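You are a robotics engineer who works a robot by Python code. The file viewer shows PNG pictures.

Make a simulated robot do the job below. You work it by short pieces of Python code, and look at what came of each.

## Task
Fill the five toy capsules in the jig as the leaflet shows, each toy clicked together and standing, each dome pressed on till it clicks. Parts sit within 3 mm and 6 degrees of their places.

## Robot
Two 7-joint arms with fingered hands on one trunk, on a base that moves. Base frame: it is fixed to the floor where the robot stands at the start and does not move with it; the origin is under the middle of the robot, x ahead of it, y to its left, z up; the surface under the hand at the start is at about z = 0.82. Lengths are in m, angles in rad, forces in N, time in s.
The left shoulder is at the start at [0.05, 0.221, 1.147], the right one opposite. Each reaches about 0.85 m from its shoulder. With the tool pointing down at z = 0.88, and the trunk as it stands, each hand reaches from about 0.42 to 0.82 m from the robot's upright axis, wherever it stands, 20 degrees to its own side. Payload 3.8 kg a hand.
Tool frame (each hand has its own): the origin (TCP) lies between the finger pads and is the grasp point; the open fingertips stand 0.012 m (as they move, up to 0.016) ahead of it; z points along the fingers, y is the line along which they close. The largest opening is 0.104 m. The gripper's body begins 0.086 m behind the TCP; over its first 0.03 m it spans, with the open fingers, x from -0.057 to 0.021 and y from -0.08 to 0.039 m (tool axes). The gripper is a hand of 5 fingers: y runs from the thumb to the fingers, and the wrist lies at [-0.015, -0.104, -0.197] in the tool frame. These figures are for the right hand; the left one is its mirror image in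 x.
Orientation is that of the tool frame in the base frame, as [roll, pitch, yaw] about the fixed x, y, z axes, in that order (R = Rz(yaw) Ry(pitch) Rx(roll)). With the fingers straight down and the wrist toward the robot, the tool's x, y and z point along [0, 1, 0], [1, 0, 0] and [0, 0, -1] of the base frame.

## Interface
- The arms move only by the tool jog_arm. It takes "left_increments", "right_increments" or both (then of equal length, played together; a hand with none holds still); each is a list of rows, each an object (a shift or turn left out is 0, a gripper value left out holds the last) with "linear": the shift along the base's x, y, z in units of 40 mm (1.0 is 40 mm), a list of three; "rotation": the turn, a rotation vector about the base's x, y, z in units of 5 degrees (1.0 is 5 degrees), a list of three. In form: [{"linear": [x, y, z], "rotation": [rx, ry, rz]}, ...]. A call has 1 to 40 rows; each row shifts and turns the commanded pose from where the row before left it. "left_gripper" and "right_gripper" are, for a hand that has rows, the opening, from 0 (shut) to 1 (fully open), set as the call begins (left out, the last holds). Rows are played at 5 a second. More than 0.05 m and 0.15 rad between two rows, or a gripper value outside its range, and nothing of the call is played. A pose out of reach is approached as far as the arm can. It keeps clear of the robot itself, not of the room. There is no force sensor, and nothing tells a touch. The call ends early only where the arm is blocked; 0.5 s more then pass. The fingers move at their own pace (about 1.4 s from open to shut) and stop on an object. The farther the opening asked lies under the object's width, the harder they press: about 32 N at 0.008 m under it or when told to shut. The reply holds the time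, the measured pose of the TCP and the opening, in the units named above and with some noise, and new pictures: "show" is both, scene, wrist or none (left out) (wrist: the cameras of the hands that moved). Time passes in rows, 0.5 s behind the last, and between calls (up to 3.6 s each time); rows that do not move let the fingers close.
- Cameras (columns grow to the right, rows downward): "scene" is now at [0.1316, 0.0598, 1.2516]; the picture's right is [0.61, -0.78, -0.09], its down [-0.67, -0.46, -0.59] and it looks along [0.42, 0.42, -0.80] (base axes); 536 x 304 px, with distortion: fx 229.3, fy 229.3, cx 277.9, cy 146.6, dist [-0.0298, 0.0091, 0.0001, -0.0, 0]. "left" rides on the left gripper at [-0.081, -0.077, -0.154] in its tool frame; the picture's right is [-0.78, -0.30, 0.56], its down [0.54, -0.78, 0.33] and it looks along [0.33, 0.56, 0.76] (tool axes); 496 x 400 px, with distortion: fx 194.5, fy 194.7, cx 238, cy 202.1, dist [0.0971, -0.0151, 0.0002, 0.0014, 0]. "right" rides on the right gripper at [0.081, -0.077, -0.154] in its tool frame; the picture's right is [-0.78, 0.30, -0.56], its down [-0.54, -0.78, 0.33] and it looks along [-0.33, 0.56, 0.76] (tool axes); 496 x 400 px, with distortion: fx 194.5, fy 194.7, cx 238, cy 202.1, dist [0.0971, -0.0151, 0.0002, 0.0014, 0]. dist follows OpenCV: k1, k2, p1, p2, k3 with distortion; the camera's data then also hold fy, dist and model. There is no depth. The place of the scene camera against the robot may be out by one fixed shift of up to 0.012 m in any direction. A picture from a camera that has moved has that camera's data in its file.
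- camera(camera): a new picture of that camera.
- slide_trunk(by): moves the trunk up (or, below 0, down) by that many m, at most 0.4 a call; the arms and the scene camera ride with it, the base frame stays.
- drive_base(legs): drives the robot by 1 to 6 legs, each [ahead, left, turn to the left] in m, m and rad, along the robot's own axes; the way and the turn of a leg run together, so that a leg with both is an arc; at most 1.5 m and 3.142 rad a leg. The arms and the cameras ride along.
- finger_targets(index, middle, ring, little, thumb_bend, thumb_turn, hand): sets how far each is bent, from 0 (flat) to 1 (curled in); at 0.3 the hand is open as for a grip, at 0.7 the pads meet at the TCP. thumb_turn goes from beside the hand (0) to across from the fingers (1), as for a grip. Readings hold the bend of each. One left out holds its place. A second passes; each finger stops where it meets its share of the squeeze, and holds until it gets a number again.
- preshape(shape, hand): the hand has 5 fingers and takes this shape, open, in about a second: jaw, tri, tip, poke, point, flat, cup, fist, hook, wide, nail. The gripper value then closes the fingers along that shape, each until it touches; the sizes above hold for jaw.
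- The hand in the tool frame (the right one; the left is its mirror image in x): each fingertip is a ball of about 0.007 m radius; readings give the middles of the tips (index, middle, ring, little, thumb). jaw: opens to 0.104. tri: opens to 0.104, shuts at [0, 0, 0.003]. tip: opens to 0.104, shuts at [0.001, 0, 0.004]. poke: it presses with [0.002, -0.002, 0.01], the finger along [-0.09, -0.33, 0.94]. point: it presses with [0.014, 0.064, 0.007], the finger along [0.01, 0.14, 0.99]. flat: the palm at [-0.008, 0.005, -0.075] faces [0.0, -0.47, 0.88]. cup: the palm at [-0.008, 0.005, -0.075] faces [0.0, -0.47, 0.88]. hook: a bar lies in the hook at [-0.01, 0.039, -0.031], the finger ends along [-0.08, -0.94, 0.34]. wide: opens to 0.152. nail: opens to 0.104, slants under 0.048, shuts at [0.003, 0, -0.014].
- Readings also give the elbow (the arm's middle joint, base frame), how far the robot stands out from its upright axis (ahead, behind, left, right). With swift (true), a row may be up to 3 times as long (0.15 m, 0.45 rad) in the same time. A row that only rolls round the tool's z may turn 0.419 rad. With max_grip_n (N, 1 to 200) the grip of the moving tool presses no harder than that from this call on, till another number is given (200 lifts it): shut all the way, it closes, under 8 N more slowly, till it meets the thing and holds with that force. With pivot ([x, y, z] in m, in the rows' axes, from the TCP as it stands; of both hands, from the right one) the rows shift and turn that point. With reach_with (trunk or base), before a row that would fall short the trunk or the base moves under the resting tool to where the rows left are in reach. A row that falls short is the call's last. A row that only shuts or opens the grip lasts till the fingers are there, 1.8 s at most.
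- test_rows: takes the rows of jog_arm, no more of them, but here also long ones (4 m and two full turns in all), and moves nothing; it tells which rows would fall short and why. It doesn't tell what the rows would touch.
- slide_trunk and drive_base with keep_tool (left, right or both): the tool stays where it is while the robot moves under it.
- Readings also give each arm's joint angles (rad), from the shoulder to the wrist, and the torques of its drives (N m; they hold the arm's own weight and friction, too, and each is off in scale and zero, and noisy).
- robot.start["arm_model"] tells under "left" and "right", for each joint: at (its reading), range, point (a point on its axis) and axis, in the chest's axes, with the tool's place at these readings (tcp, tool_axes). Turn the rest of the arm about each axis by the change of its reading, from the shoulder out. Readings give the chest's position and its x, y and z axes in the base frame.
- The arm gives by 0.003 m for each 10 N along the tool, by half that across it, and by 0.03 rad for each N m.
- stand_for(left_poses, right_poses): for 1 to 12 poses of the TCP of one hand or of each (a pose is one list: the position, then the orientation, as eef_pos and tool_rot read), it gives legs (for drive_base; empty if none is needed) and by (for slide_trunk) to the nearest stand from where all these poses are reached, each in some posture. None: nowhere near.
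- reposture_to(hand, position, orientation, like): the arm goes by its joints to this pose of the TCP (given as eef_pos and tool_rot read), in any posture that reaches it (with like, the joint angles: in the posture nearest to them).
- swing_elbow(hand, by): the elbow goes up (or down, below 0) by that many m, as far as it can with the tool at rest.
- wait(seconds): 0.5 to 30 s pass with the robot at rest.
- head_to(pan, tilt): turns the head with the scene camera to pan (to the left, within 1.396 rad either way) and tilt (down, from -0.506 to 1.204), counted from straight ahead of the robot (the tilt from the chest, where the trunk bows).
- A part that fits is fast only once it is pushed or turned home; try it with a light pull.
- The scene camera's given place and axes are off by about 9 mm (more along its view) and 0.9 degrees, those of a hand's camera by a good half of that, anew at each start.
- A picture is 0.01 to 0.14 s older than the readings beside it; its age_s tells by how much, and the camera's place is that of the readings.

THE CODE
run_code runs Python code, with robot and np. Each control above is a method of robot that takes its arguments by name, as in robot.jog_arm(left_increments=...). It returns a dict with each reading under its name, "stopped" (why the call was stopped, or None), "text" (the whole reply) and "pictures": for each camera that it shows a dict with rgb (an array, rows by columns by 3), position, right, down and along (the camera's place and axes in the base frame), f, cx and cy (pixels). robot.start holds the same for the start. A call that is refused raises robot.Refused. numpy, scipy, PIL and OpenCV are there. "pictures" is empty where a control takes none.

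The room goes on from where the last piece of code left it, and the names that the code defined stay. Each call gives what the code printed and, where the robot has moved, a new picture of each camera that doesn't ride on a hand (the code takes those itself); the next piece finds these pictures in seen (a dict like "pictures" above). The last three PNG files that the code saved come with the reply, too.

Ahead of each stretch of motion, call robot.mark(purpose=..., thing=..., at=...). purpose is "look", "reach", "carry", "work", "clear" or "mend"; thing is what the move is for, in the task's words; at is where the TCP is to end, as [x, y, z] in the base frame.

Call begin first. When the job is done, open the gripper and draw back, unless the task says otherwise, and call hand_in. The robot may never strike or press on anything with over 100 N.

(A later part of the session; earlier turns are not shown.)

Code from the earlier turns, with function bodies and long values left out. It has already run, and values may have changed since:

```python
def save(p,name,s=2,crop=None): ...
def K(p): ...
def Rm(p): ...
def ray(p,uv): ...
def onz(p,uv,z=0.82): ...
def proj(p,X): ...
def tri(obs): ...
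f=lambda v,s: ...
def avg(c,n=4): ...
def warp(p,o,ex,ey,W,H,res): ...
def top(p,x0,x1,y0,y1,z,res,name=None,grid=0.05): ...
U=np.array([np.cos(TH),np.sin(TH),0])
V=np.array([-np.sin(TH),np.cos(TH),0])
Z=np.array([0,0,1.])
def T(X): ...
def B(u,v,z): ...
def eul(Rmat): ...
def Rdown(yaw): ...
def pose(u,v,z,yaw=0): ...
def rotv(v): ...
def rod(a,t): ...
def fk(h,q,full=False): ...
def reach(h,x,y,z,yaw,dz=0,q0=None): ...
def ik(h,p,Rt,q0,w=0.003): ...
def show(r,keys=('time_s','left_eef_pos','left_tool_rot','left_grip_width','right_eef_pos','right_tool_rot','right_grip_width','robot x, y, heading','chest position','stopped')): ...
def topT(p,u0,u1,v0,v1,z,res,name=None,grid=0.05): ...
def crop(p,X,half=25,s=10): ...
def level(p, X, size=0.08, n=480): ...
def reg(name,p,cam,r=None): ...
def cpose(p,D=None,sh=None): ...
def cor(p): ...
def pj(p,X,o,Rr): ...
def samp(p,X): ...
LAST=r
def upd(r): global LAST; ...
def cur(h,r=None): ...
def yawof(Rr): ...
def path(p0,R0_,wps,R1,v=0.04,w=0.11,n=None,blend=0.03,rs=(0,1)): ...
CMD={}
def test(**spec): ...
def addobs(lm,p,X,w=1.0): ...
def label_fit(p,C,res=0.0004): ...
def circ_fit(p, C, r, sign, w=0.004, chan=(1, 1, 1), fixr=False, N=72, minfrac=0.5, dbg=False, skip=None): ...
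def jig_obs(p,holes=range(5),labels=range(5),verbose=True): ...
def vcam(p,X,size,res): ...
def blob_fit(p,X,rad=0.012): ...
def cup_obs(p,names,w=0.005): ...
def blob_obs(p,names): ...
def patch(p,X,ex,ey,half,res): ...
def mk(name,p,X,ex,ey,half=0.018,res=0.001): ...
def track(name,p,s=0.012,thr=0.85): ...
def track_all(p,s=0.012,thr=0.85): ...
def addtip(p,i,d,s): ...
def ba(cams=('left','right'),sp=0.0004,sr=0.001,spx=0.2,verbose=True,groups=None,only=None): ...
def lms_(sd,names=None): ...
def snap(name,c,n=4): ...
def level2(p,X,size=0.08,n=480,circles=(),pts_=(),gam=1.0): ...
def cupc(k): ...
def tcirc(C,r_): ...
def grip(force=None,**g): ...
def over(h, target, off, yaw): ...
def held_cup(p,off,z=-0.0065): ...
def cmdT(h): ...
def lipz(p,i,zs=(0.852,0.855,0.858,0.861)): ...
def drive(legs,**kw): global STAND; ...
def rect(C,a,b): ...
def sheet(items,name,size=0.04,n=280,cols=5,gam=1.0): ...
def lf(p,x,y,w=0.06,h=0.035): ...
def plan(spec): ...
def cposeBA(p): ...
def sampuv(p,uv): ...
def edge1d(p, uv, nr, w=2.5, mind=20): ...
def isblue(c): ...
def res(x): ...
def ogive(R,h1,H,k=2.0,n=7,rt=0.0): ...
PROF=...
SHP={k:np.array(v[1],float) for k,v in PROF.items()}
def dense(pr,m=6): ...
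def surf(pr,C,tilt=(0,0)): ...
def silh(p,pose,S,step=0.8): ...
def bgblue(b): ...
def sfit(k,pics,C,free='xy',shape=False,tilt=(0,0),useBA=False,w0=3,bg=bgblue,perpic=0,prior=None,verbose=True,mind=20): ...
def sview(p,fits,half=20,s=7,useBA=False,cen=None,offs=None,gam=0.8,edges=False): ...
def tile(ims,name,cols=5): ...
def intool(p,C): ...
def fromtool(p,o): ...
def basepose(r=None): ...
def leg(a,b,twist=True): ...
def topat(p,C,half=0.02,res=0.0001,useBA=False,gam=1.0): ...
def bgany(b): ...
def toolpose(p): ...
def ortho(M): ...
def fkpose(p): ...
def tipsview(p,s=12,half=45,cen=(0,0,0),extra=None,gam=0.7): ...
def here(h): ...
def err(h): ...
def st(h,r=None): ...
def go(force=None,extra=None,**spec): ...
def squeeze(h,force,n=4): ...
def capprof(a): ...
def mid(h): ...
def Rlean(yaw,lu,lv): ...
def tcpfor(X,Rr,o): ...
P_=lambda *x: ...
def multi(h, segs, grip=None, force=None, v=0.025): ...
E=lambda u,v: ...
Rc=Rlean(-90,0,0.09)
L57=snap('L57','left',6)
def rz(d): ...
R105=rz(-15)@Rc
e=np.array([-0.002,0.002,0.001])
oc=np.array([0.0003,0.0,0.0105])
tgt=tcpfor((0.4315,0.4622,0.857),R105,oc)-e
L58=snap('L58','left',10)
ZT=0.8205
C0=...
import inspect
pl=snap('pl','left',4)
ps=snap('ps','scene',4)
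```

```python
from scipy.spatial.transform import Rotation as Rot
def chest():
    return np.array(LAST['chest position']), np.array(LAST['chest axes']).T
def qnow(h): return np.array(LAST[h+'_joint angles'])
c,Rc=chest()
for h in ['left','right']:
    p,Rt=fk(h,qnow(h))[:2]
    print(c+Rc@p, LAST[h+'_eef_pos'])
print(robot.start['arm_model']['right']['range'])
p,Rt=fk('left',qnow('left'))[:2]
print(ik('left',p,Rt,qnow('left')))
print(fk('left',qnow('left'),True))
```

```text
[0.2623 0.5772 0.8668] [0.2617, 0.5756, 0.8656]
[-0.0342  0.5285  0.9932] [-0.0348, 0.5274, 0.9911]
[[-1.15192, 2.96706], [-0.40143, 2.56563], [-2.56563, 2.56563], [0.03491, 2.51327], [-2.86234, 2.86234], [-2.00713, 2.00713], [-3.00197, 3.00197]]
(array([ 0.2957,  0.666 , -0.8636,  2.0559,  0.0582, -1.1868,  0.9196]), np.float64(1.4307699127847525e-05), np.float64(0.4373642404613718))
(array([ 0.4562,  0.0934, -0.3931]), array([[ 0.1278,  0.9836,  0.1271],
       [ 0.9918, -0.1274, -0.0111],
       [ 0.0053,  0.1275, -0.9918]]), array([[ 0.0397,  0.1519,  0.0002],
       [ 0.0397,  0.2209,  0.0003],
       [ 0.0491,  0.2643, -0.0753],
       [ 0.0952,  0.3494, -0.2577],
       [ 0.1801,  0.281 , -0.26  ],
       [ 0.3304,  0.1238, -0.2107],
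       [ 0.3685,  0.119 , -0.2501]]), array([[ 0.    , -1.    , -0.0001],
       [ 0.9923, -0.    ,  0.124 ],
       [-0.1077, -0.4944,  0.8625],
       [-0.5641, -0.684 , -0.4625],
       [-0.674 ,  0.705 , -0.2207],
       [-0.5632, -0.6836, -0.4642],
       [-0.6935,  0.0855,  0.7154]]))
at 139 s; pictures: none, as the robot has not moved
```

```python
MT=np.stack([U,V,Z],1)
def ikb(h,P,Rb,q0,w=0.003):
    c,Rc=chest()
    return ik(h,Rc.T@(P-c),Rc.T@Rb,q0,w)
def Ry_(a): return Rot.from_euler('y',a,degrees=True).as_matrix()
def Rx_(a): return Rot.from_euler('x',a,degrees=True).as_matrix()
def Rz_(a): return Rot.from_euler('z',a,degrees=True).as_matrix()
def ikpath(h,P0,R0,P1,R1,q0,n=5,w=0.02):
    rv=Rot.from_matrix(R1@R0.T).as_rotvec(); q=q0.copy(); L=0; mm=9
    for k in range(1,n+1):
        t=k/n
        q2,e,m=ikb(h,P0+(P1-P0)*t,Rot.from_rotvec(rv*t).as_matrix()@R0,q,w)
        if e>0.01: return None,9e9,-1
        L+=np.linalg.norm(q2-q); q=q2; mm=min(mm,m)
    return q,L,mm
import time
t0=time.time()
Pcap=B(0.464,0.477,0.832)
PR0,RR0=CMD.get('right',None) or here('right')
print(T(PR0), MT.T@RR0)
rng=np.random.default_rng(0)
res=[]
pickq={}
for al in (-30,0,30):
    RL0=Rdown(np.radians(-93))@Ry_(al)
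    q,L,m=ikpath('left',*CMD['left'],Pcap,RL0,qnow('left'))
    pickq[al]=(RL0,q); print(al,(MT.T@RL0)[:,2],q,L,m)
while time.time()-t0<50:
    al=rng.choice([-30,0,30]); RL0,qL0=pickq[al]
    dL=RL0.T@(-Z)
    az=np.radians(rng.uniform(130,240)); el=np.radians(rng.uniform(-20,60))
    d=MT@np.array([np.cos(el)*np.cos(az),np.cos(el)*np.sin(az),np.sin(el)])
    e1=np.cross(Z,d); e1/=np.linalg.norm(e1); e2=np.cross(d,e1)
    sp=np.radians(rng.uniform(-80,80))
    yL=np.cos(sp)*e1+np.sin(sp)*e2
    A=np.stack([dL,[0,1,0],np.cross(dL,[0,1,0])],1); Bm=np.stack([d,yL,np.cross(d,yL)],1)
    RL=Bm@A.T
    M=B(rng.uniform(0.3,0.5),rng.uniform(0.35,0.55),rng.uniform(0.93,1.08))
    qL,LL,mL=ikpath('left',Pcap,RL0,M,RL,qL0,3)
    if qL is None or mL<0.15: continue
    for sg in (1,-1):
        yR=sg*np.cross(d,yL); RR=np.stack([np.cross(yR,-d),yR,-d],1)
        qR,LR,mR=ikpath('right',PR0,RR0,M,RR,qnow('right'),4)
        if qR is None or mR<0.1: continue
        res.append((LL+LR,LL,LR,mL,mR,al,np.degrees(az),np.degrees(el),np.degrees(sp),sg,T(M),RL,RR,qL,qR))
res.sort(key=lambda r:r[0])
print(len(res))
for r in res[:15]: print(np.round(r[:10],2).tolist(),r[10],r[13].round(2),r[14].round(2))
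```

```text
[0.1372 0.5108 0.9907] [[ 0.9998  0.0185  0.0032]
 [ 0.0186 -0.9998 -0.0018]
 [ 0.0032  0.0018 -1.    ]]
-30 [-0.4993  0.0262 -0.866 ] [ 0.0739  0.8808 -0.7018  1.9829  0.3491 -0.6325  1.2146] 1.1548947336715865 0.44318837331660754
0 [-0. -0. -1.] [ 0.2452  0.6604 -0.8546  2.0094  0.0251 -1.2798  1.0807] 0.6412936221357253 0.45210754508227646
30 [ 0.4993 -0.0262 -0.866 ] [ 0.0566  0.1009 -0.6585  1.7883 -0.686  -1.5261  0.5238] 1.1995470583288566 0.46099735726348845
263
[3.74, 1.81, 1.93, 0.27, 0.41, 0.0, 202.46, -1.28, 5.88, -1.0] [0.3243 0.4936 1.0309] [-0.41  0.09 -0.42  2.13 -0.08 -0.07  1.46] [ 1.14  0.77 -1.34  1.54 -0.94  1.26 -1.62]
[3.91, 1.67, 2.24, 0.47, 0.49, 30.0, 194.49, -10.78, 27.07, -1.0] [0.3013 0.3866 0.9931] [ 0.22  0.35 -0.71  1.92 -0.37 -0.62  1.51] [ 0.89  0.51 -0.99  1.03 -0.97  1.23 -2.12]
[3.96, 1.29, 2.67, 0.53, 0.54, -30.0, 180.01, -11.22, -32.6, -1.0] [0.4022 0.4494 0.9665] [-0.1   0.71 -0.57  1.93  1.33  0.07  1.35] [ 1.02  0.43 -1.38  1.11 -0.74  1.29 -1.18]
[4.0, 1.44, 2.56, 0.22, 0.41, 30.0, 223.2, -19.85, 62.4, -1.0] [0.3669 0.4733 1.0704] [-0.01  0.4  -0.89  2.27 -1.24 -1.02  1.43] [ 0.69  0.35 -0.71  1.19 -0.91  1.44 -2.57]
[4.03, 1.98, 2.05, 0.51, 0.43, -30.0, 195.41, -11.56, 14.75, -1.0] [0.4516 0.4572 1.0309] [ 0.16  0.93 -0.9   1.79  0.88  0.83  1.38] [ 0.93  0.48 -1.17  1.45 -1.08  0.99 -1.59]
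[4.12, 2.09, 2.03, 0.32, 0.43, 30.0, 201.96, 16.94, 10.58, -1.0] [0.3054 0.398  1.0762] [ 0.06  0.2  -0.55  2.06 -0.41 -0.56  1.86] [ 1.47  0.59 -1.49  1.26 -1.06  1.35 -1.61]
[4.17, 2.31, 1.86, 0.34, 0.4, 0.0, 192.87, 5.75, 15.09, -1.0] [0.3676 0.4283 1.0635] [ 0.08  0.66 -0.64  1.95  1.08  0.3   0.87] [ 1.2   0.67 -1.29  1.55 -1.16  1.08 -1.42]
[4.17, 2.19, 1.98, 0.45, 0.34, -30.0, 199.65, -19.44, 42.05, -1.0] [0.4922 0.519  1.0525] [ 0.08  1.21 -0.86  1.9   0.67  1.01  1.21] [ 0.52  0.44 -0.92  1.72 -1.27  0.77 -1.94]
[4.2, 2.6, 1.6, 0.48, 0.31, -30.0, 201.45, 9.48, 13.9, -1.0] [0.3316 0.5492 1.0383] [ 0.01  0.4  -0.96  1.64  0.69  1.1   1.2 ] [ 1.08  0.96 -1.28  1.95 -1.22  1.11 -1.44]
[4.23, 2.9, 1.33, 0.54, 0.15, 0.0, 161.5, 44.35, -50.0, 1.0] [0.376  0.4819 1.067 ] [ 0.02  0.25 -0.16  1.68  2.04 -1.17  1.04] [ 0.44  0.77 -0.78  2.24 -2.54  0.58 -2.27]
[4.24, 1.97, 2.27, 0.26, 0.47, 30.0, 197.09, -13.42, 21.82, -1.0] [0.4682 0.4074 1.0082] [-0.14  0.66 -0.25  2.23  0.12 -0.6   1.25] [ 0.95  0.28 -1.15  1.1  -1.01  1.03 -1.88]
[4.26, 1.89, 2.37, 0.55, 0.51, 30.0, 195.16, -3.44, 17.62, -1.0] [0.3028 0.3723 0.9542] [ 0.17  0.28 -0.63  1.78 -0.33 -0.48  1.61] [ 1.04  0.41 -1.19  0.8  -0.97  1.29 -2.07]
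[4.28, 2.14, 2.14, 0.6, 0.5, -30.0, 183.19, -11.44, 10.67, -1.0] [0.3192 0.3783 1.0501] [ 0.64  0.6  -1.17  1.45  0.83  0.66  1.61] [ 1.01  0.63 -1.12  1.27 -0.92  1.1  -1.62]
[4.28, 1.85, 2.43, 0.56, 0.51, -30.0, 193.62, -4.47, 4.16, -1.0] [0.4047 0.3678 1.0773] [ 0.39  0.73 -0.91  1.66  1.04  0.64  1.47] [ 1.3   0.34 -1.36  1.   -0.87  1.27 -1.54]
[4.28, 1.61, 2.67, 0.35, 0.22, -30.0, 187.18, 14.14, -73.5, 1.0] [0.3388 0.539  0.9544] [-0.55  0.15 -0.37  2.14  0.77 -0.4   2.12] [ 1.08  0.95 -1.93  1.8  -2.34 -0.62 -1.79]
at 139 s; pictures: none, as the robot has not moved
```

```python
robot.mark(purpose='mend',thing='red mushroom cap (lies upside down)',at=B(0.464,0.477,0.8335).tolist())
upd(robot.preshape(shape='tip',hand='left'))
print(LAST['left_fingertips'],LAST['left_bend'])
go(left=dict(wps=[(0.4655,0.4755,0.858)],yaw=-93,grip=0.36))
print(LAST['left_fingertips'],LAST['left_bend'])
pl=snap('pl','left',4)
save(pl,'a.png',2)
im=tipsview(pl,s=8,half=55)
print(type(im))
```

```text
[[-0.0017, 0.0574, 0.0031], [0.009, -0.006, -0.0437], [0.0253, -0.0065, -0.0559], [0.0361, -0.0084, -0.0618], [-0.0005, -0.0584, 0.0015]] [0.32, 0.92, 0.95, 0.96, 0.31, 0.98]
left T [0.4625 0.4783 0.8568] yaw -92.8 tilt [-0.12  0.16] w 0.0429 q [0.079, 0.501, -0.618, 2.08, -0.04, -1.354, 0.852] t 141.6 ('err', array([-3. ,  2.8, -1.2]))
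[[-0.0006, 0.0277, 0.004], [0.0095, -0.0041, -0.047], [0.0246, -0.0067, -0.0553], [0.0361, -0.0084, -0.0618], [0.0005, -0.0291, 0.0033]] [0.54, 0.93, 0.95, 0.96, 0.53, 1.0]
<class 'numpy.ndarray'>
at 142 s; pictures: scene, a.png
```

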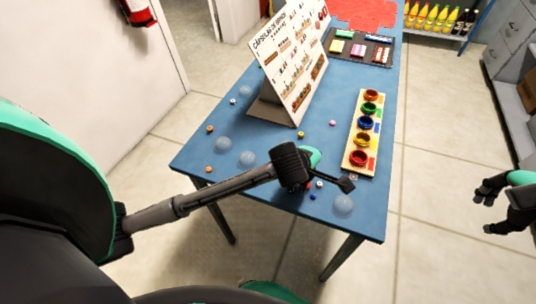

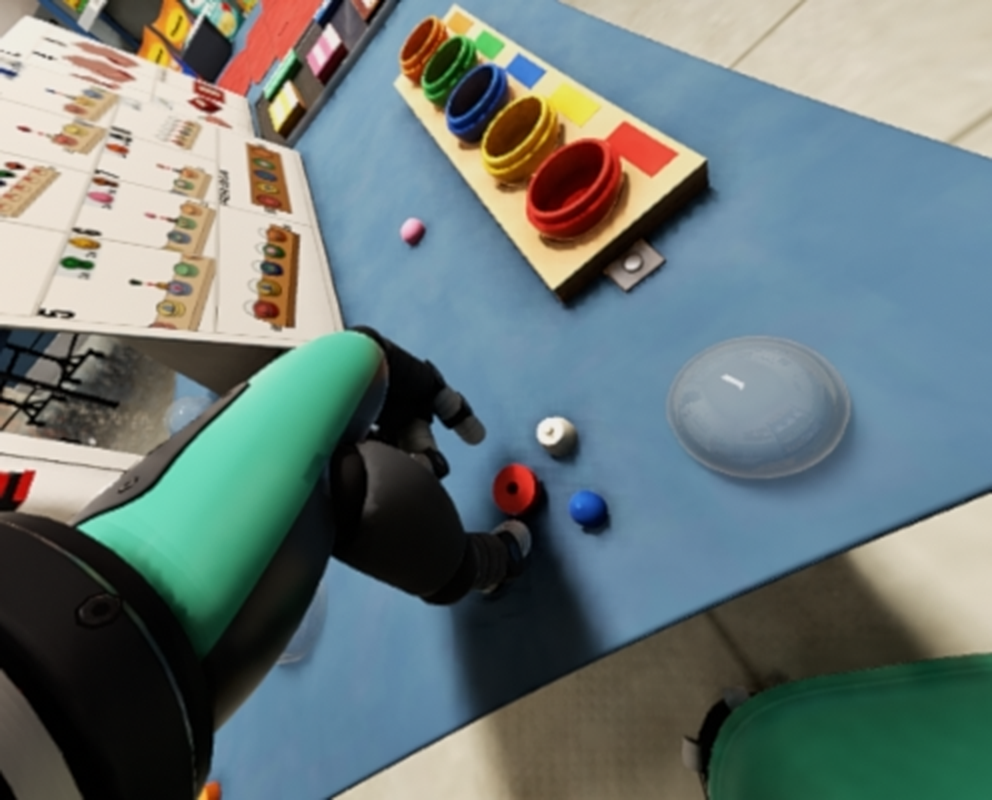

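```python
from PIL import Image
import cv2
def wr(im,name): Image.fromarray(np.clip(im,0,255).astype(np.uint8)).save(name)
C0=B(0.464,0.477,ZT+0.012)
im=topat(pl,C0,half=0.025,res=0.0001)
print(im.shape, im.dtype)
im2=tipsview(pl,s=8,half=40,cen=(0,0,0.01))
tile([im,cv2.resize(im2,(im.shape[1],im.shape[0]))],'a.png',2)
print(circ_fit(pl,C0,0.0125,-1,w=0.004,chan=(1,0,0)))
print(circ_fit(pl,C0,0.003,1,w=0.0025,chan=(1,0,0)))
print(PROF['cap'], SHP.get('cap'))
```

```text
(500, 500, 3) uint8
(array([0.285 , 0.6009, 0.8325]), np.float64(0.013063441790089657), np.float64(0.00026555298961081155), np.float64(0.9583333333333334))
(array([0.2844, 0.601 , 0.8325]), np.float64(0.0031298880816514178), np.float64(0.00011915795039791287), np.float64(1.0))
(<function capprof at 0x7f5cb3523b00>, None) [12.4333 12.909   6.0646 11.7373]
at 142 s; pictures: a.png
```

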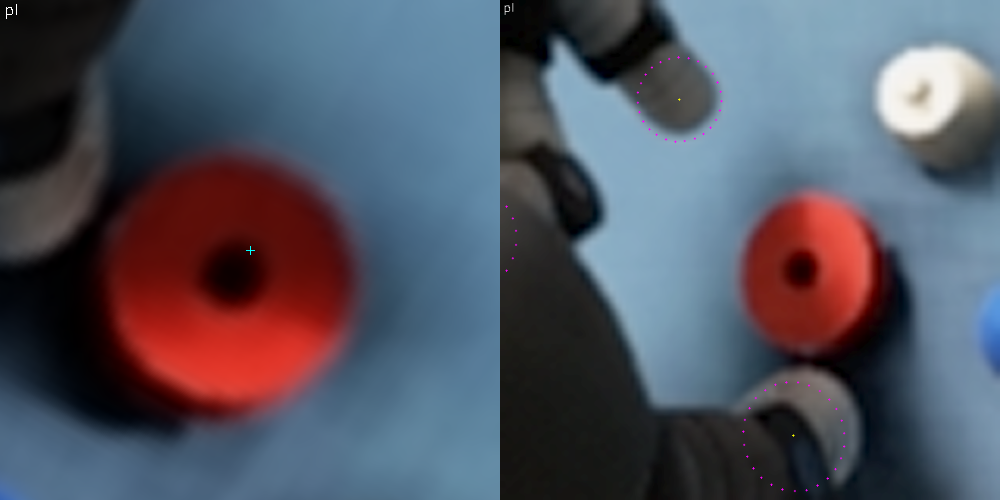

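```python
Cc=T(np.array([0.2844,0.601,0.8325])); print(Cc)
e=T(err('left')); print(e)
go(left=dict(wps=[(Cc[0]-e[0],Cc[1]-e[1]+0.0005,0.8345)],yaw=-93,grip=0.31,v=0.012))
print(LAST['left_fingertips'],LAST['left_joint torques'])
pl=snap('pl','left',4)
C0=B(*Cc)
r1=circ_fit(pl,C0,0.003,1,w=0.0025,chan=(1,0,0)); print(r1,T(r1[0]),intool(pl,r1[0]))
r2=circ_fit(pl,C0,0.0125,-1,w=0.002,chan=(1,0,0)); print(r2,T(r2[0]),intool(pl,r2[0]))
im=topat(pl,C0,half=0.025,res=0.0001)
im2=tipsview(pl,s=8,half=40,cen=(0,0,0.005))
tile([im,cv2.resize(im2,(im.shape[1],im.shape[0]))],'a.png',2)
```

```text
[0.4614 0.4787 0.8325]
[-0.0019  0.0036 -0.0012]
left T [0.4611 0.4767 0.8346] yaw -92.8 tilt [-0.08  0.05] w 0.0337 q [0.065, 0.489, -0.635, 2.019, -0.072, -1.293, 0.866] t 142.7 ('err', array([-2.2,  1.1,  0.1]))
[[0.0005, 0.0228, 0.0049], [0.0095, -0.0041, -0.047], [0.0246, -0.0067, -0.0553], [0.036, -0.008, -0.0615], [-0.0007, -0.0239, 0.0031]] [6.7, 0.82, 3.89, 4.9, -0.51, 0.35, 0.06]
(array([0.286 , 0.5993, 0.8325]), np.float64(0.0028962351541889373), np.float64(0.0003029860150635031), np.float64(1.0)) [0.4624 0.4766 0.8325] [0.0012 0.0001 0.0021]
(array([0.2849, 0.5996, 0.8325]), np.float64(0.011495800861572114), np.float64(0.00020818600184926221), np.float64(0.5972222222222222)) [0.4614 0.4773 0.8325] [ 0.0003 -0.0006  0.0021]
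at 143 s; pictures: scene, a.png
```

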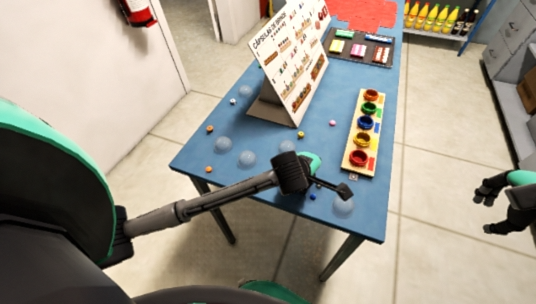

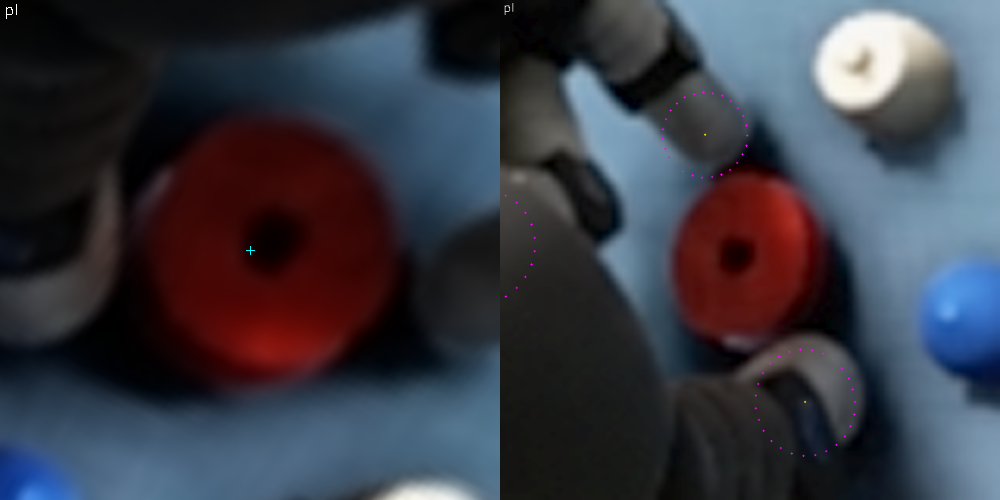

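```python
pl=snap('pl','left',6)
r1=circ_fit(pl,C0,0.003,1,w=0.0025,chan=(1,0,0)); print(r1,T(r1[0]),intool(pl,r1[0]))
im=topat(pl,C0,half=0.025,res=0.0001,gam=0.6)
im2=tipsview(pl,s=10,half=30,cen=(0,0,0.005),gam=0.55)
tile([im,cv2.resize(im2,(im.shape[1],im.shape[0]))],'a.png',2)
print(pl.keys())
```

```text
(array([0.286 , 0.5992, 0.8325]), np.float64(0.002941365839075674), np.float64(0.00026980080647461663), np.float64(1.0)) [0.4624 0.4765 0.8325] [0.0012 0.0002 0.0021]
dict_keys(['position', 'right', 'down', 'along', 'f', 'cx', 'cy', 'fy', 'dist', 'model', 'age_s', 'rgb', 'cam', 'name', 'p0', 'R0', 'r', 'stand'])
at 143 s; pictures: a.png
```

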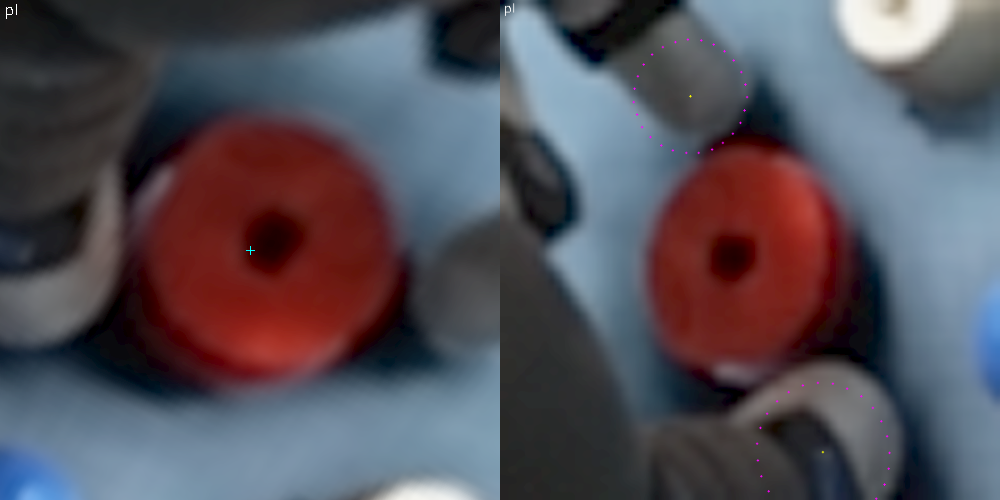

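```python
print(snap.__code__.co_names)
Fs=sfit('stem',[pl],B(0.432,0.4625,ZT),bg=bgany)
Fn=sfit('nose',[pl],B(0.437,0.502,ZT),bg=bgany)
# ellipse of the flat face
def fit_disc(p,C,r,chan,sign,w=0.0015,N=90):
    th=np.arange(N)*2*np.pi/N
    return th
im=topat(pl,B(0.4624,0.4765,ZT+0.0117),half=0.018,res=0.00005,gam=0.55).copy()
for r in (0.0125,0.003):
    cv2.circle(im,(360,360),int(r/0.00005),(0,255,0),1)
wr(im,'a.png')
```

```text
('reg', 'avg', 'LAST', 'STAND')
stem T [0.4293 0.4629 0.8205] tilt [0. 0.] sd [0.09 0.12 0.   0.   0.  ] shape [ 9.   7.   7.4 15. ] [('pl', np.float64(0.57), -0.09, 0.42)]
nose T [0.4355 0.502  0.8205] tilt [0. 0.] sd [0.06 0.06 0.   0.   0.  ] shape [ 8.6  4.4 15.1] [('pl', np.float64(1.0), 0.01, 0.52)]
at 143 s; pictures: a.png
```

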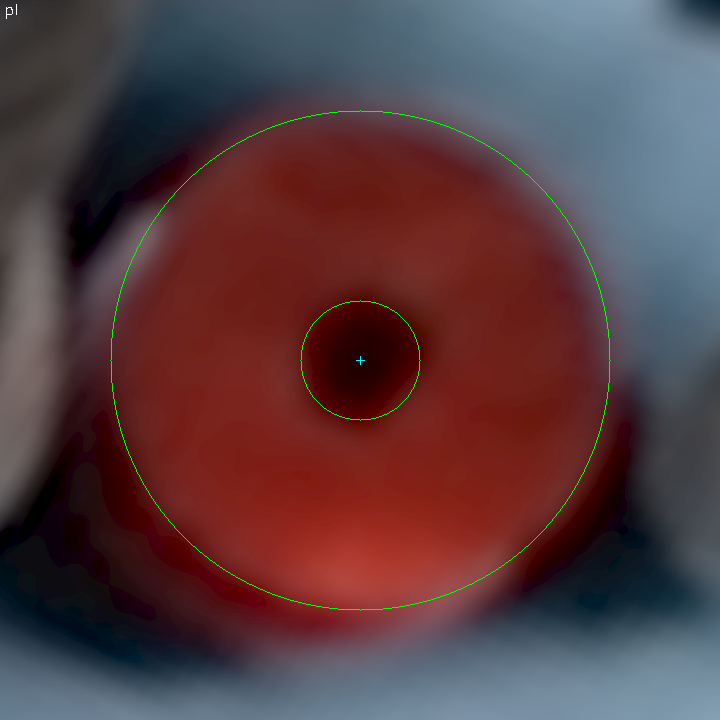

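```python
c=cmdT('left'); print(c)
go(left=dict(wps=[(c[0]+0.0003,c[1]+0.0018,c[2]-0.0007)],yaw=-93,v=0.005))
pl=snap('pl','left',6)
r1=circ_fit(pl,C0,0.003,1,w=0.0025,chan=(1,0,0)); print(r1,T(r1[0]),intool(pl,r1[0]))
print(LAST['left_fingertips'],LAST['left_joint torques'])
im=topat(pl,C0,half=0.025,res=0.0001,gam=0.6)
im2=tipsview(pl,s=10,half=30,cen=(0,0,0.005),gam=0.55)
tile([im,cv2.resize(im2,(im.shape[1],im.shape[0]))],'a.png',2)
```

```text
[0.4634 0.4756 0.8345]
left T [0.4628 0.4786 0.8348] yaw -92.9 tilt [-0.06  0.12] w 0.0337 q [0.059, 0.49, -0.635, 2.025, -0.073, -1.29, 0.867] t 143.2 ('err', array([-0.9,  1.1,  1. ]))
(array([0.2873, 0.6001, 0.8325]), np.float64(0.0030043458733808853), np.float64(0.00020234442958884532), np.float64(1.0)) [0.4639 0.4769 0.8325] [0.0012 0.0016 0.0022]
[[0.0005, 0.0228, 0.0049], [0.0095, -0.0041, -0.047], [0.0246, -0.0067, -0.0553], [0.036, -0.008, -0.0615], [-0.0007, -0.0239, 0.0031]] [6.17, 1.66, 3.29, 5.01, -0.62, 0.26, -0.01]
at 143 s; pictures: scene, a.png
```

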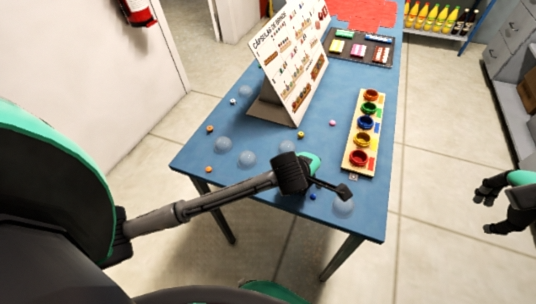

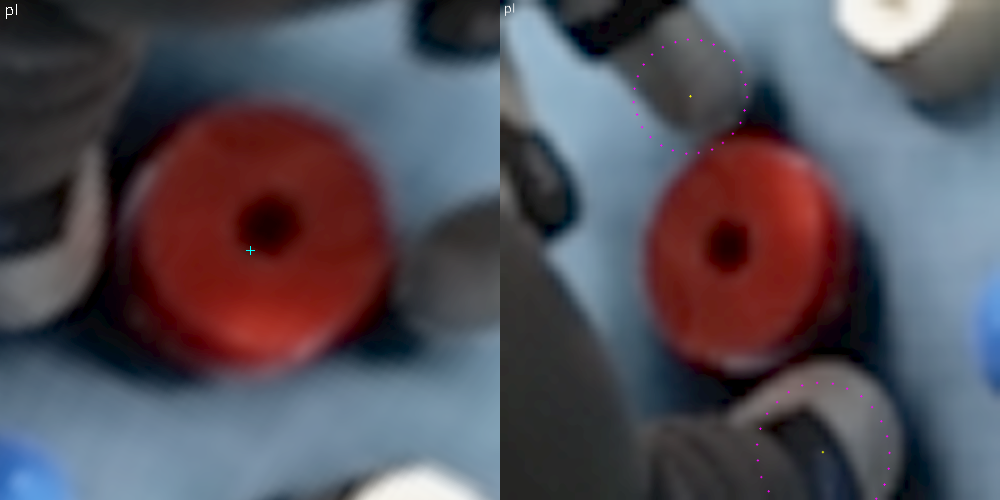

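```python
grip(force=1.5,left=0.0)
print(LAST['left_grip_width'],LAST['left_fingertips'],LAST['time_s'])
pa=snap('pa','left',3)
c=cmdT('left')
go(left=dict(wps=[(c[0],c[1],c[2]+0.005)],yaw=-93,v=0.005))
print(LAST['left_grip_width'],LAST['left_fingertips'],LAST['time_s'])
pb=snap('pb','left',3)
tile([tipsview(p,s=10,half=30,cen=(0,0,0.005),gam=0.55) for p in (pa,pb)],'a.png',2)
```

```text
left T [0.4628 0.4786 0.835 ] yaw -92.8 tilt [-0.04  0.12] w 0.022 q [0.059, 0.49, -0.635, 2.025, -0.073, -1.292, 0.867] t 144.4 ('err', array([-0.9,  1.1,  1.2]))
   tips [[0.0003, 0.0183, 0.0042], [0.0093, -0.004, -0.0488], [-0.0001, -0.0189, 0.0037]]
0.022 [[0.0003, 0.0183, 0.0042], [0.0093, -0.004, -0.0488], [0.0254, -0.0064, -0.0567], [0.0357, -0.0076, -0.0631], [-0.0001, -0.0189, 0.0037]] 144.4
left T [0.4613 0.48   0.8396] yaw -92.9 tilt [-0.05 -0.03] w 0.0225 q [0.059, 0.49, -0.634, 2.037, -0.072, -1.302, 0.866] t 145.2 ('err', array([-2.4,  2.6,  0.8]))
0.0225 [[0.0003, 0.0183, 0.0042], [0.0092, -0.0038, -0.0498], [0.0258, -0.0079, -0.0575], [0.0368, -0.008, -0.0632], [-0.0001, -0.0187, 0.0023]] 145.2
at 145 s; pictures: scene, a.png
```

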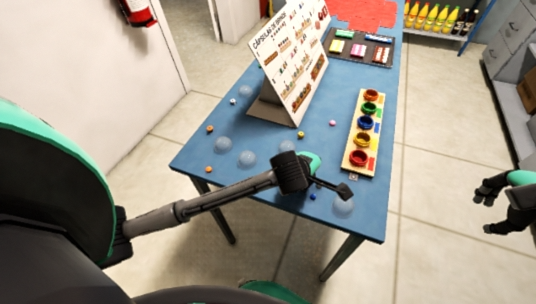

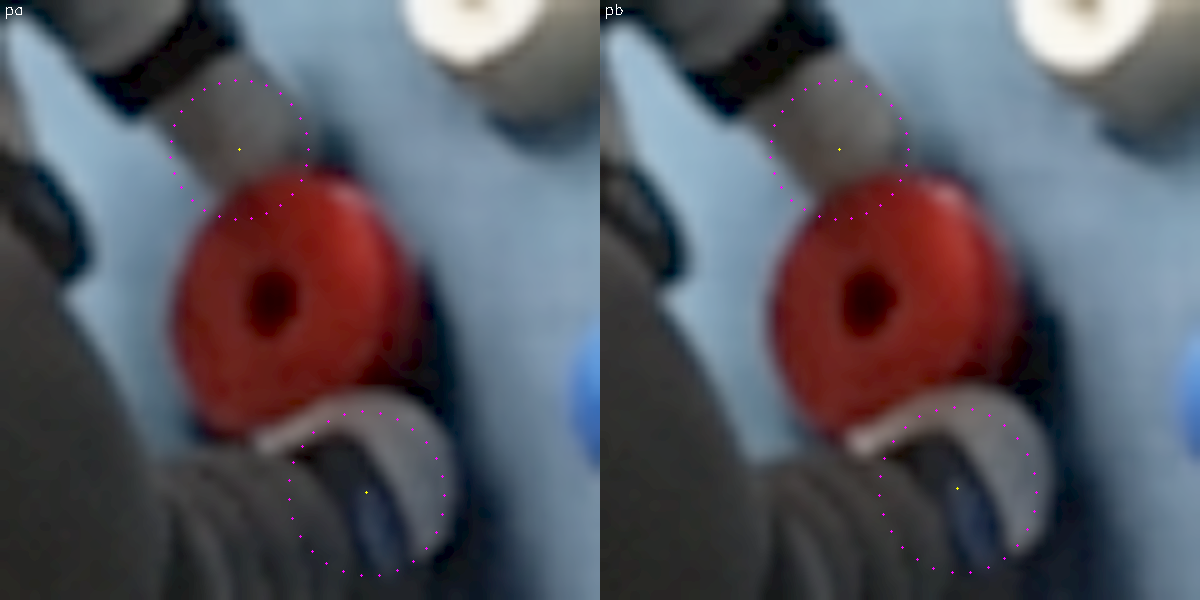

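```python
pc=snap('pc','left',4)
print(pc['r']['time_s'] if isinstance(pc['r'],dict) and 'time_s' in pc['r'] else pc['r'])
tile([tipsview(p,s=10,half=30,cen=(0,0,0.005),gam=0.55) for p in (pb,pc)],'a.png',2)
for p in (pa,pb,pc):
    Cg=fromtool(p,np.array([0,0,0.001]))
    r1=circ_fit(p,Cg,0.003,1,w=0.0025,chan=(1,0,0)); print(intool(p,r1[0]),r1[1:])
def meet(az,el,sp,M,sg=-1):
    az,el,sp=np.radians([az,el,sp])
    d=MT@np.array([np.cos(el)*np.cos(az),np.cos(el)*np.sin(az),np.sin(el)])
    e1=np.cross(Z,d); e1/=np.linalg.norm(e1); e2=np.cross(d,e1)
    yL=np.cos(sp)*e1+np.sin(sp)*e2
    RL=np.stack([np.cross(yL,d),yL,d],1)
    yR=sg*np.cross(d,yL); RR=np.stack([np.cross(yR,-d),yR,-d],1)
    return d,RL,RR
RL0=CMD['left'][1]
for az,el,sp,M in [(200,0,5,(0.42,0.46,0.98)),(200,10,10,(0.42,0.46,0.98)),(195,10,20,(0.42,0.46,0.97)),(205,15,10,(0.42,0.46,0.96)),(205,10,0,(0.40,0.47,0.97)),(210,10,0,(0.40,0.47,0.97)),(200,20,20,(0.40,0.47,0.95))]:
    d,RL,RR=meet(az,el,sp,M); Mb=B(*M)
    a=ikpath('left',CMD['left'][0],RL0,Mb,RL,qnow('left'),5); b=ikpath('right',PR0,RR0,Mb,RR,qnow('right'),5)
    print(az,el,sp,M,a,b)
    print('   wristR',T(Mb+RR@np.array([-0.015,-0.104,-0.197])),'camR',T(Mb+RR@np.array([0.081,-0.077,-0.154])),'yR',T(RR[:,1]),'wristL',T(Mb+RL@np.array([0.015,-0.104,-0.197])))
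```

```text
145.2
[0.0011 0.0005 0.001 ] (np.float64(0.003094910370548143), np.float64(0.00013288488415896677), np.float64(1.0))
[0.0016 0.0007 0.001 ] (np.float64(0.003096992040579628), np.float64(0.0001262365812204688), np.float64(1.0))
[0.0016 0.0008 0.001 ] (np.float64(0.003086329061028671), np.float64(0.00013538165840220007), np.float64(1.0))
200 0 5 (0.42, 0.46, 0.98) (array([-0.0626,  0.8364, -0.7285,  1.98  ,  1.428 ,  0.4793,  0.6385]), np.float64(3.347224068230945), np.float64(0.3368898558320992)) (array([ 1.0768,  0.4617, -1.347 ,  1.3147, -1.0918,  1.1543, -1.5405]), np.float64(2.082055284150631), np.float64(0.3783012644065815))
   wristR [0.2267 0.4152 1.0823] camR [0.3006 0.3378 1.0638] yR [ 0.0298 -0.0819 -0.9962] wristL [0.5701 0.6235 0.956 ]
200 10 10 (0.42, 0.46, 0.98) (array([ 0.0249,  0.7797, -0.8472,  1.8144,  1.1115,  0.7096,  0.9594]), np.float64(3.9130068818140664), np.float64(0.3579810410473989)) (array([ 1.1325,  0.497 , -1.3821,  1.4447, -1.277 ,  1.0962, -1.4307]), np.float64(1.9113812264615468), np.float64(0.34982777824885547))
   wristR [0.2428 0.4304 1.1125] camR [0.3149 0.3511 1.0953] yR [-0.1013 -0.2217 -0.9698] wristL [0.5628 0.6182 0.9135]
195 10 20 (0.42, 0.46, 0.97) (array([ 0.0841,  0.7469, -0.8716,  1.6662,  0.844 ,  0.807 ,  1.1099]), np.float64(3.636032810979963), np.float64(0.372988116620816)) (array([ 1.0183,  0.5689, -1.3177,  1.5728, -1.4313,  0.9322, -1.4385]), np.float64(1.7219208178874674), np.float64(0.3335207616651954))
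   wristR [0.2353 0.4619 1.0954] camR [0.3032 0.3772 1.0953] yR [-0.0691 -0.3726 -0.9254] wristL [0.5751 0.5974 0.8869]
205 15 10 (0.42, 0.46, 0.96) (array([-0.0023,  0.6483, -0.8394,  1.6813,  1.0251,  0.8371,  1.0077]), np.float64(4.010598298918773), np.float64(0.3744145779788006)) (array([ 1.1709,  0.4379, -1.4369,  1.3703, -1.308 ,  1.1422, -1.4962]), np.float64(1.9315839499031402), np.float64(0.3483360102547781))
   wristR [0.2571 0.4203 1.1074] camR [0.3343 0.3468 1.0867] yR [-0.1576 -0.2651 -0.9513] wristL [0.5426 0.6273 0.8773]
205 10 0 (0.4, 0.47, 0.97) (array([-0.0505,  0.6966, -0.8236,  1.8789,  1.3215,  0.655 ,  0.7882]), np.float64(3.6065169776713066), np.float64(0.35019047480865195)) (array([ 1.2036,  0.4626, -1.469 ,  1.3264, -1.1441,  1.2447, -1.4597]), np.float64(2.06798827490133), np.float64(0.36177602194361214))
   wristR [0.2342 0.4092 1.1066] camR [0.3089 0.3381 1.0726] yR [-0.1574 -0.0734 -0.9848] wristL [0.5295 0.6451 0.921 ]
210 10 0 (0.4, 0.47, 0.97) (array([-0.0824,  0.6426, -0.8139,  1.8854,  1.3784,  0.7118,  0.6719]), np.float64(3.8861231827991096), np.float64(0.3432841498689796)) (array([ 1.2384,  0.4093, -1.5053,  1.2398, -1.0982,  1.3055, -1.5595]), np.float64(2.139528606535556), np.float64(0.366676427145594))
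   wristR [0.2401 0.395  1.1066] camR [0.3207 0.3307 1.0726] yR [-0.1504 -0.0868 -0.9848] wristL [0.5138 0.6558 0.921 ]
200 20 20 (0.4, 0.47, 0.95) (array([ 0.0435,  0.5044, -0.8357,  1.4554,  0.7228,  1.0029,  1.1671]), np.float64(5.136849881390017), np.float64(0.37958984687104547)) (array([ 1.097 ,  0.5842, -1.4028,  1.5973, -1.5239,  1.0018, -1.4337]), np.float64(1.6260083148175748), np.float64(0.31829222148214553))
   wristR [0.2388 0.4642 1.1044] camR [0.3132 0.3854 1.0967] yR [-0.185  -0.4313 -0.883 ] wristL [0.5263 0.6145 0.836 ]
at 145 s; pictures: a.png
```

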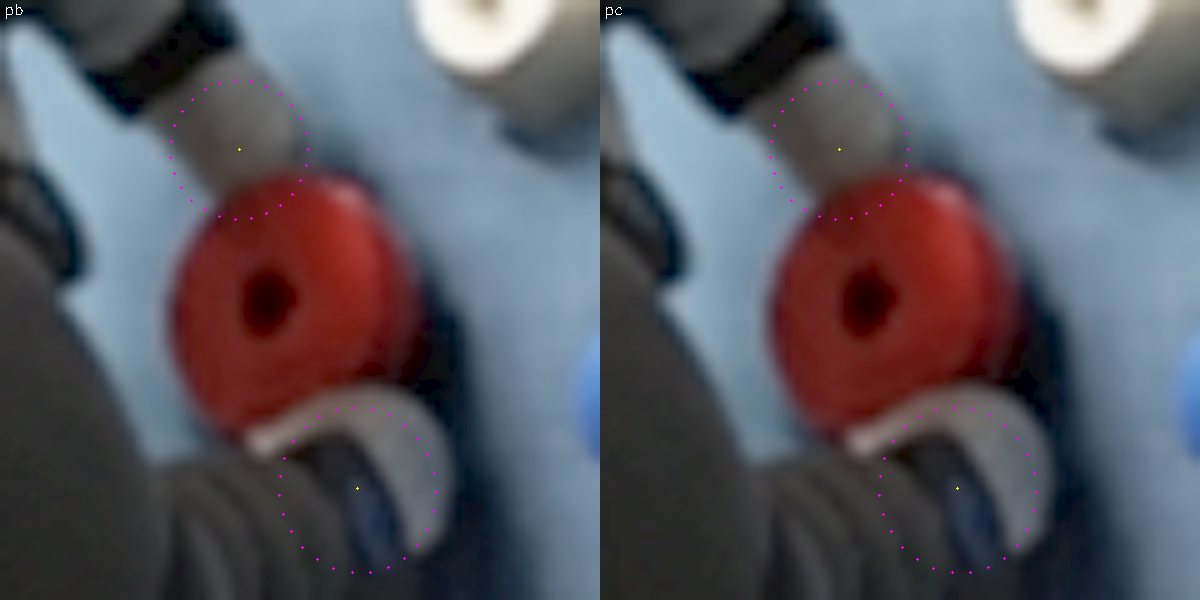

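```python
M=(0.42,0.46,0.95)
d,RL,RR=meet(197,-5,10,M)
Mb=B(*M)
if 'right' not in CMD: CMD['right']=here('right')
pre=Mb+RL@np.array([0.001,0,0.008+0.028])
spec=dict(left=dict(wps=[(0.461,0.479,0.885),M],R=RL,rs=0.11),right=dict(wps=[tuple(T(pre)+np.array([-0.05,-0.005,0.01])),tuple(T(pre))],R=RR,grip=0.42,rs=0.12))
test(**spec)
pl_=plan({k:dict(v) for k,v in spec.items()})
print(type(pl_), {k:(len(v[0]) if isinstance(v,tuple) else type(v)) for k,v in pl_.items()})
for k,v in pl_.items():
    rows=v[0] if isinstance(v,tuple) else v
    print(k); print(np.array([list(MT.T@np.array(r['linear'])*40)+[np.linalg.norm(r['rotation'])*5] for r in rows]).round(1))
```

```text
Traceback (most recent call last):
  File "code14", line 43, in test
    pl=plan(spec);t=robot.test_rows(**{h+'_increments':x[0] for h,x in pl.items()})['text']
  File "code38", line 10, in plan
    n=max(len(path(*x[:4],**x[4]))+x[5] for x in rows.values())
  File "code38", line 10, in <genexpr>
    n=max(len(path(*x[:4],**x[4]))+x[5] for x in rows.values())
              ~~~~^^^^^^^^^^^^^^^
  File "code14", line 22, in path
    rv=Rot.from_matrix(R1@R0_.T).as_rotvec();ang=np.linalg.norm(rv)/(rs[1]-rs[0])
                                                                     ~~^^^
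TypeError: 'float' object is not subscriptable
at 145 s; pictures: none, as the robot has not moved
```

```python
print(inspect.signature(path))
spec=dict(left=dict(wps=[(0.461,0.479,0.885),M],R=RL,rs=(0.08,1)),right=dict(wps=[tuple(T(pre)+np.array([-0.05,-0.005,0.01])),tuple(T(pre))],R=RR,grip=0.42,rs=(0,0.95)))
test(**spec)
def showplan(spec):
    pl_=plan({k:dict(v) for k,v in spec.items()})
    for k,v in pl_.items():
        rows=v[0]
        print(k); print(np.array([list(MT.T@np.array(r.get('linear',[0,0,0]))*40)+[np.linalg.norm(r.get('rotation',[0,0,0]))*5] for r in rows]).round(1).tolist())
showplan(spec)
```

```text
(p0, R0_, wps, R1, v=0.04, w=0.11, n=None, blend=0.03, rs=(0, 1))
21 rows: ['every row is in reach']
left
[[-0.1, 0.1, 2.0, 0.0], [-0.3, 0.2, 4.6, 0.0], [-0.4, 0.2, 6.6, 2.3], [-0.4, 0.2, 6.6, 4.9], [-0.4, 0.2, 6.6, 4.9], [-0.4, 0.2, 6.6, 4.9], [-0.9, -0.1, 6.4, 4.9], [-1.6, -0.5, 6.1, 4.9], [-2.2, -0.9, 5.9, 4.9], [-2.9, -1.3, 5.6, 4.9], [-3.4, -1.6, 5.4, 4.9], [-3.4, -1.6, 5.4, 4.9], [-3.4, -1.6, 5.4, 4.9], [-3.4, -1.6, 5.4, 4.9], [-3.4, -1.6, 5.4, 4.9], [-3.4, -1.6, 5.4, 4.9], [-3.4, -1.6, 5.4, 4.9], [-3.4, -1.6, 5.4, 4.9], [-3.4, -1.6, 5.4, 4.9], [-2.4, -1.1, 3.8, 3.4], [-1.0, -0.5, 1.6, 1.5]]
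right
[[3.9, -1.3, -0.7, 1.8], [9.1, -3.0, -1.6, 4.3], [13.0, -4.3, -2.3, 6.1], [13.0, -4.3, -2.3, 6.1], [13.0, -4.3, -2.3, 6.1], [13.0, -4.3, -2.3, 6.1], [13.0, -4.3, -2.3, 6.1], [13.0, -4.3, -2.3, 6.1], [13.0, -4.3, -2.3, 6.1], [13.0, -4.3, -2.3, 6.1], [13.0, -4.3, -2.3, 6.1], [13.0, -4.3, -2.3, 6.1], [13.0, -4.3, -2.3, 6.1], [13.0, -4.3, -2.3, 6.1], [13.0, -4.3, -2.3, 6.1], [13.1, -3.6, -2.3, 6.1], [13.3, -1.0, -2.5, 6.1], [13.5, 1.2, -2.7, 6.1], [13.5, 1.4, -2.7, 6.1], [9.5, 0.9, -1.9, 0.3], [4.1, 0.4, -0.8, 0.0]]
at 145 s; pictures: scene
```

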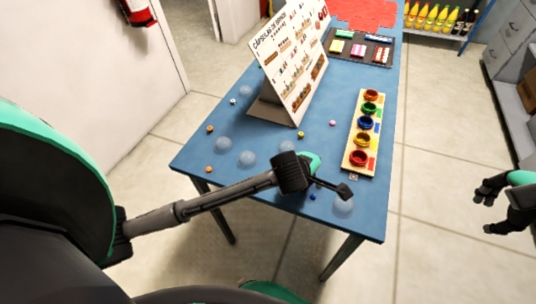

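```python
robot.mark(purpose='mend',thing='red mushroom cap: turn it over by passing it to the right hand',at=Mb.tolist())
go(**spec)
print(LAST['left_fingertips'],LAST['right_fingertips'])
pl=snap('pl','left',5); pr=snap('pr','right',5)
tile([tipsview(pl,s=6,half=50,cen=(0,0,0.01),gam=0.6),tipsview(pr,s=6,half=50,cen=(0,0,0.015),gam=0.6)],'a.png',2)
tile([cv2.resize(p['rgb'].astype(np.uint8),None,fx=1.4,fy=1.4) for p in (pl,pr)],'b.png',2)
```

```text
left T [0.4186 0.4609 0.9499] yaw -73.8 tilt [-54.59 -16.72] w 0.0225 q [-0.255, 0.583, -0.426, 1.899, 0.538, 0.232, 1.225] t 149.9 ('err', array([-1.4,  0.9, -0.1]))
right T [0.3864 0.4474 0.9469] yaw -48.1 tilt [54.59 16.73] w 0.0425 q [0.888, 0.483, -1.161, 1.237, -1.127, 1.168, -1.738] t 149.9 ('err', array([ 0.5, -1.9,  1. ]))
[[0.0003, 0.0183, 0.0042], [0.0092, -0.0038, -0.0498], [0.0258, -0.0079, -0.0575], [0.0368, -0.008, -0.0632], [-0.0001, -0.0187, 0.0023]] [[0.0081, 0.0294, 0.0044], [-0.0094, 0.0294, 0.0043], [-0.0247, -0.0069, -0.0562], [-0.0358, -0.008, -0.0623], [0.0002, -0.0298, 0.003]]
at 150 s; pictures: scene, a.png, b.png
```

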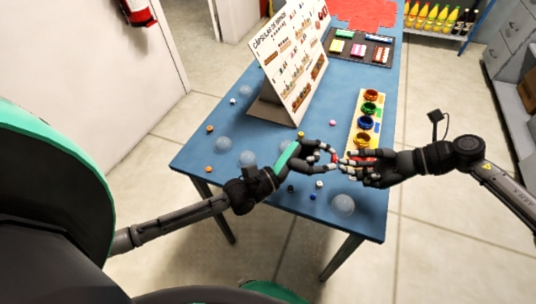

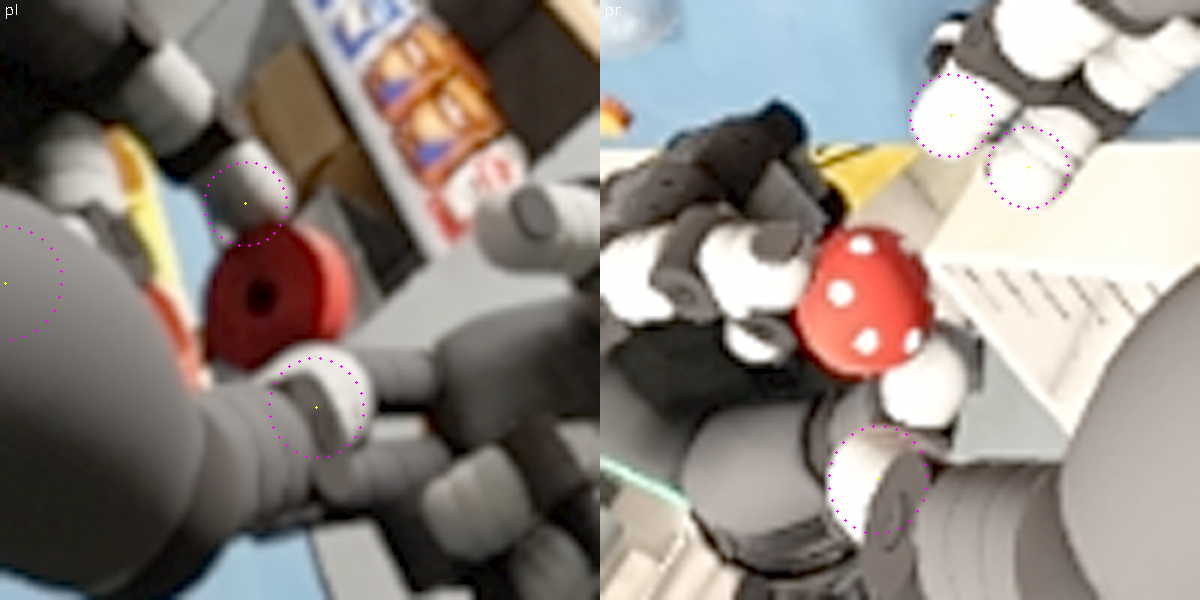

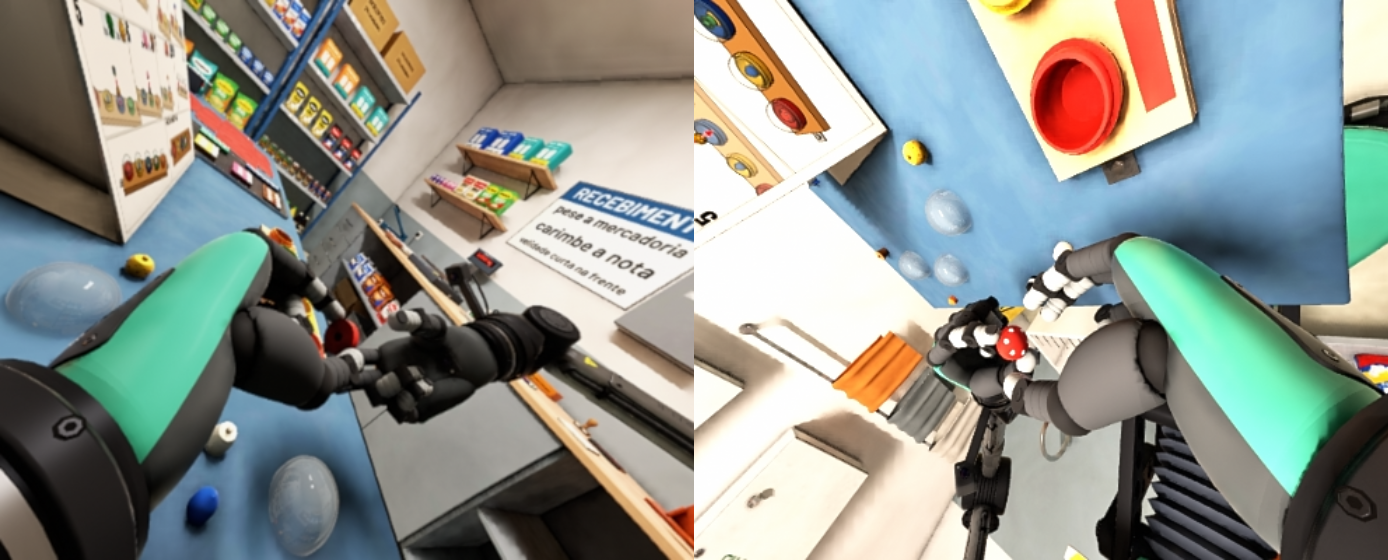

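```python
from scipy import ndimage as ndi
from scipy.optimize import least_squares
from scipy.spatial import ConvexHull
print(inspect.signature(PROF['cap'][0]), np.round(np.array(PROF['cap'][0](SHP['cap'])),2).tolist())
def prj(p,X):
    o,Rr=cpose(p); return pj(p,X,o,Rr)
def frame(a):
    a=a/np.linalg.norm(a); e1=np.cross(a,[0.3,0.5,0.81]); e1/=np.linalg.norm(e1); return e1,np.cross(a,e1),a
def revpts(C,a,prof,N=48):
    e1,e2,a=frame(a); th=np.arange(N)*2*np.pi/N
    return np.concatenate([C+a*z+r*(np.outer(np.cos(th),e1)+np.outer(np.sin(th),e2)) for r,z in prof])
def zoom(p,c,half,s,gam=0.7):
    M_=np.array([[s,0,(half-c[0])*s],[0,s,(half-c[1])*s]],float)
    im=cv2.warpAffine(np.clip(p['rgb'],0,255).astype(np.float32),M_,(2*half*s,2*half*s),flags=cv2.INTER_CUBIC)
    im=(255*(np.clip(im,0,255)/255)**gam).astype(np.uint8)
    return im,(lambda q:((np.asarray(q)-np.asarray(c)+half)*s))
def drawrev(p,C,a,prof,rings=(),half=22,s=14,gam=0.7,cen=None):
    q=prj(p,revpts(C,a,prof)); c=q.mean(0) if cen is None else cen
    im,tf=zoom(p,c,half,s,gam)
    hl=q[ConvexHull(q).vertices]
    cv2.polylines(im,[np.round(tf(hl)).astype(np.int32)],True,(0,255,0),1)
    for rg in rings:
        cv2.polylines(im,[np.round(tf(prj(p,revpts(C,a,[rg])))).astype(np.int32)],True,(255,255,0),1)
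    return im
CAPP=[(r/1000,z/1000) if max(r,z)>0.5 else (r,z) for r,z in np.array(PROF['cap'][0](SHP['cap'])).tolist()]
tL,RLm=toolpose(pl); tR,RRm=toolpose(pr)
C=fromtool(pl,np.array([0.0016,0.0008,0.001])); a=RLm[:,2]
print(intool(pr,C))
tile([drawrev(p,C,a,CAPP,rings=[(0.01243,0),(0.003,0)]) for p in (pl,pr)],'a.png',2)
```

```text
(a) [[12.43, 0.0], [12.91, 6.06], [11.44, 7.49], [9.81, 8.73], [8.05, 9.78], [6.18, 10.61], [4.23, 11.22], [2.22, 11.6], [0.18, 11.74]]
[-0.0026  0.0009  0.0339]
at 150 s; pictures: a.png
```

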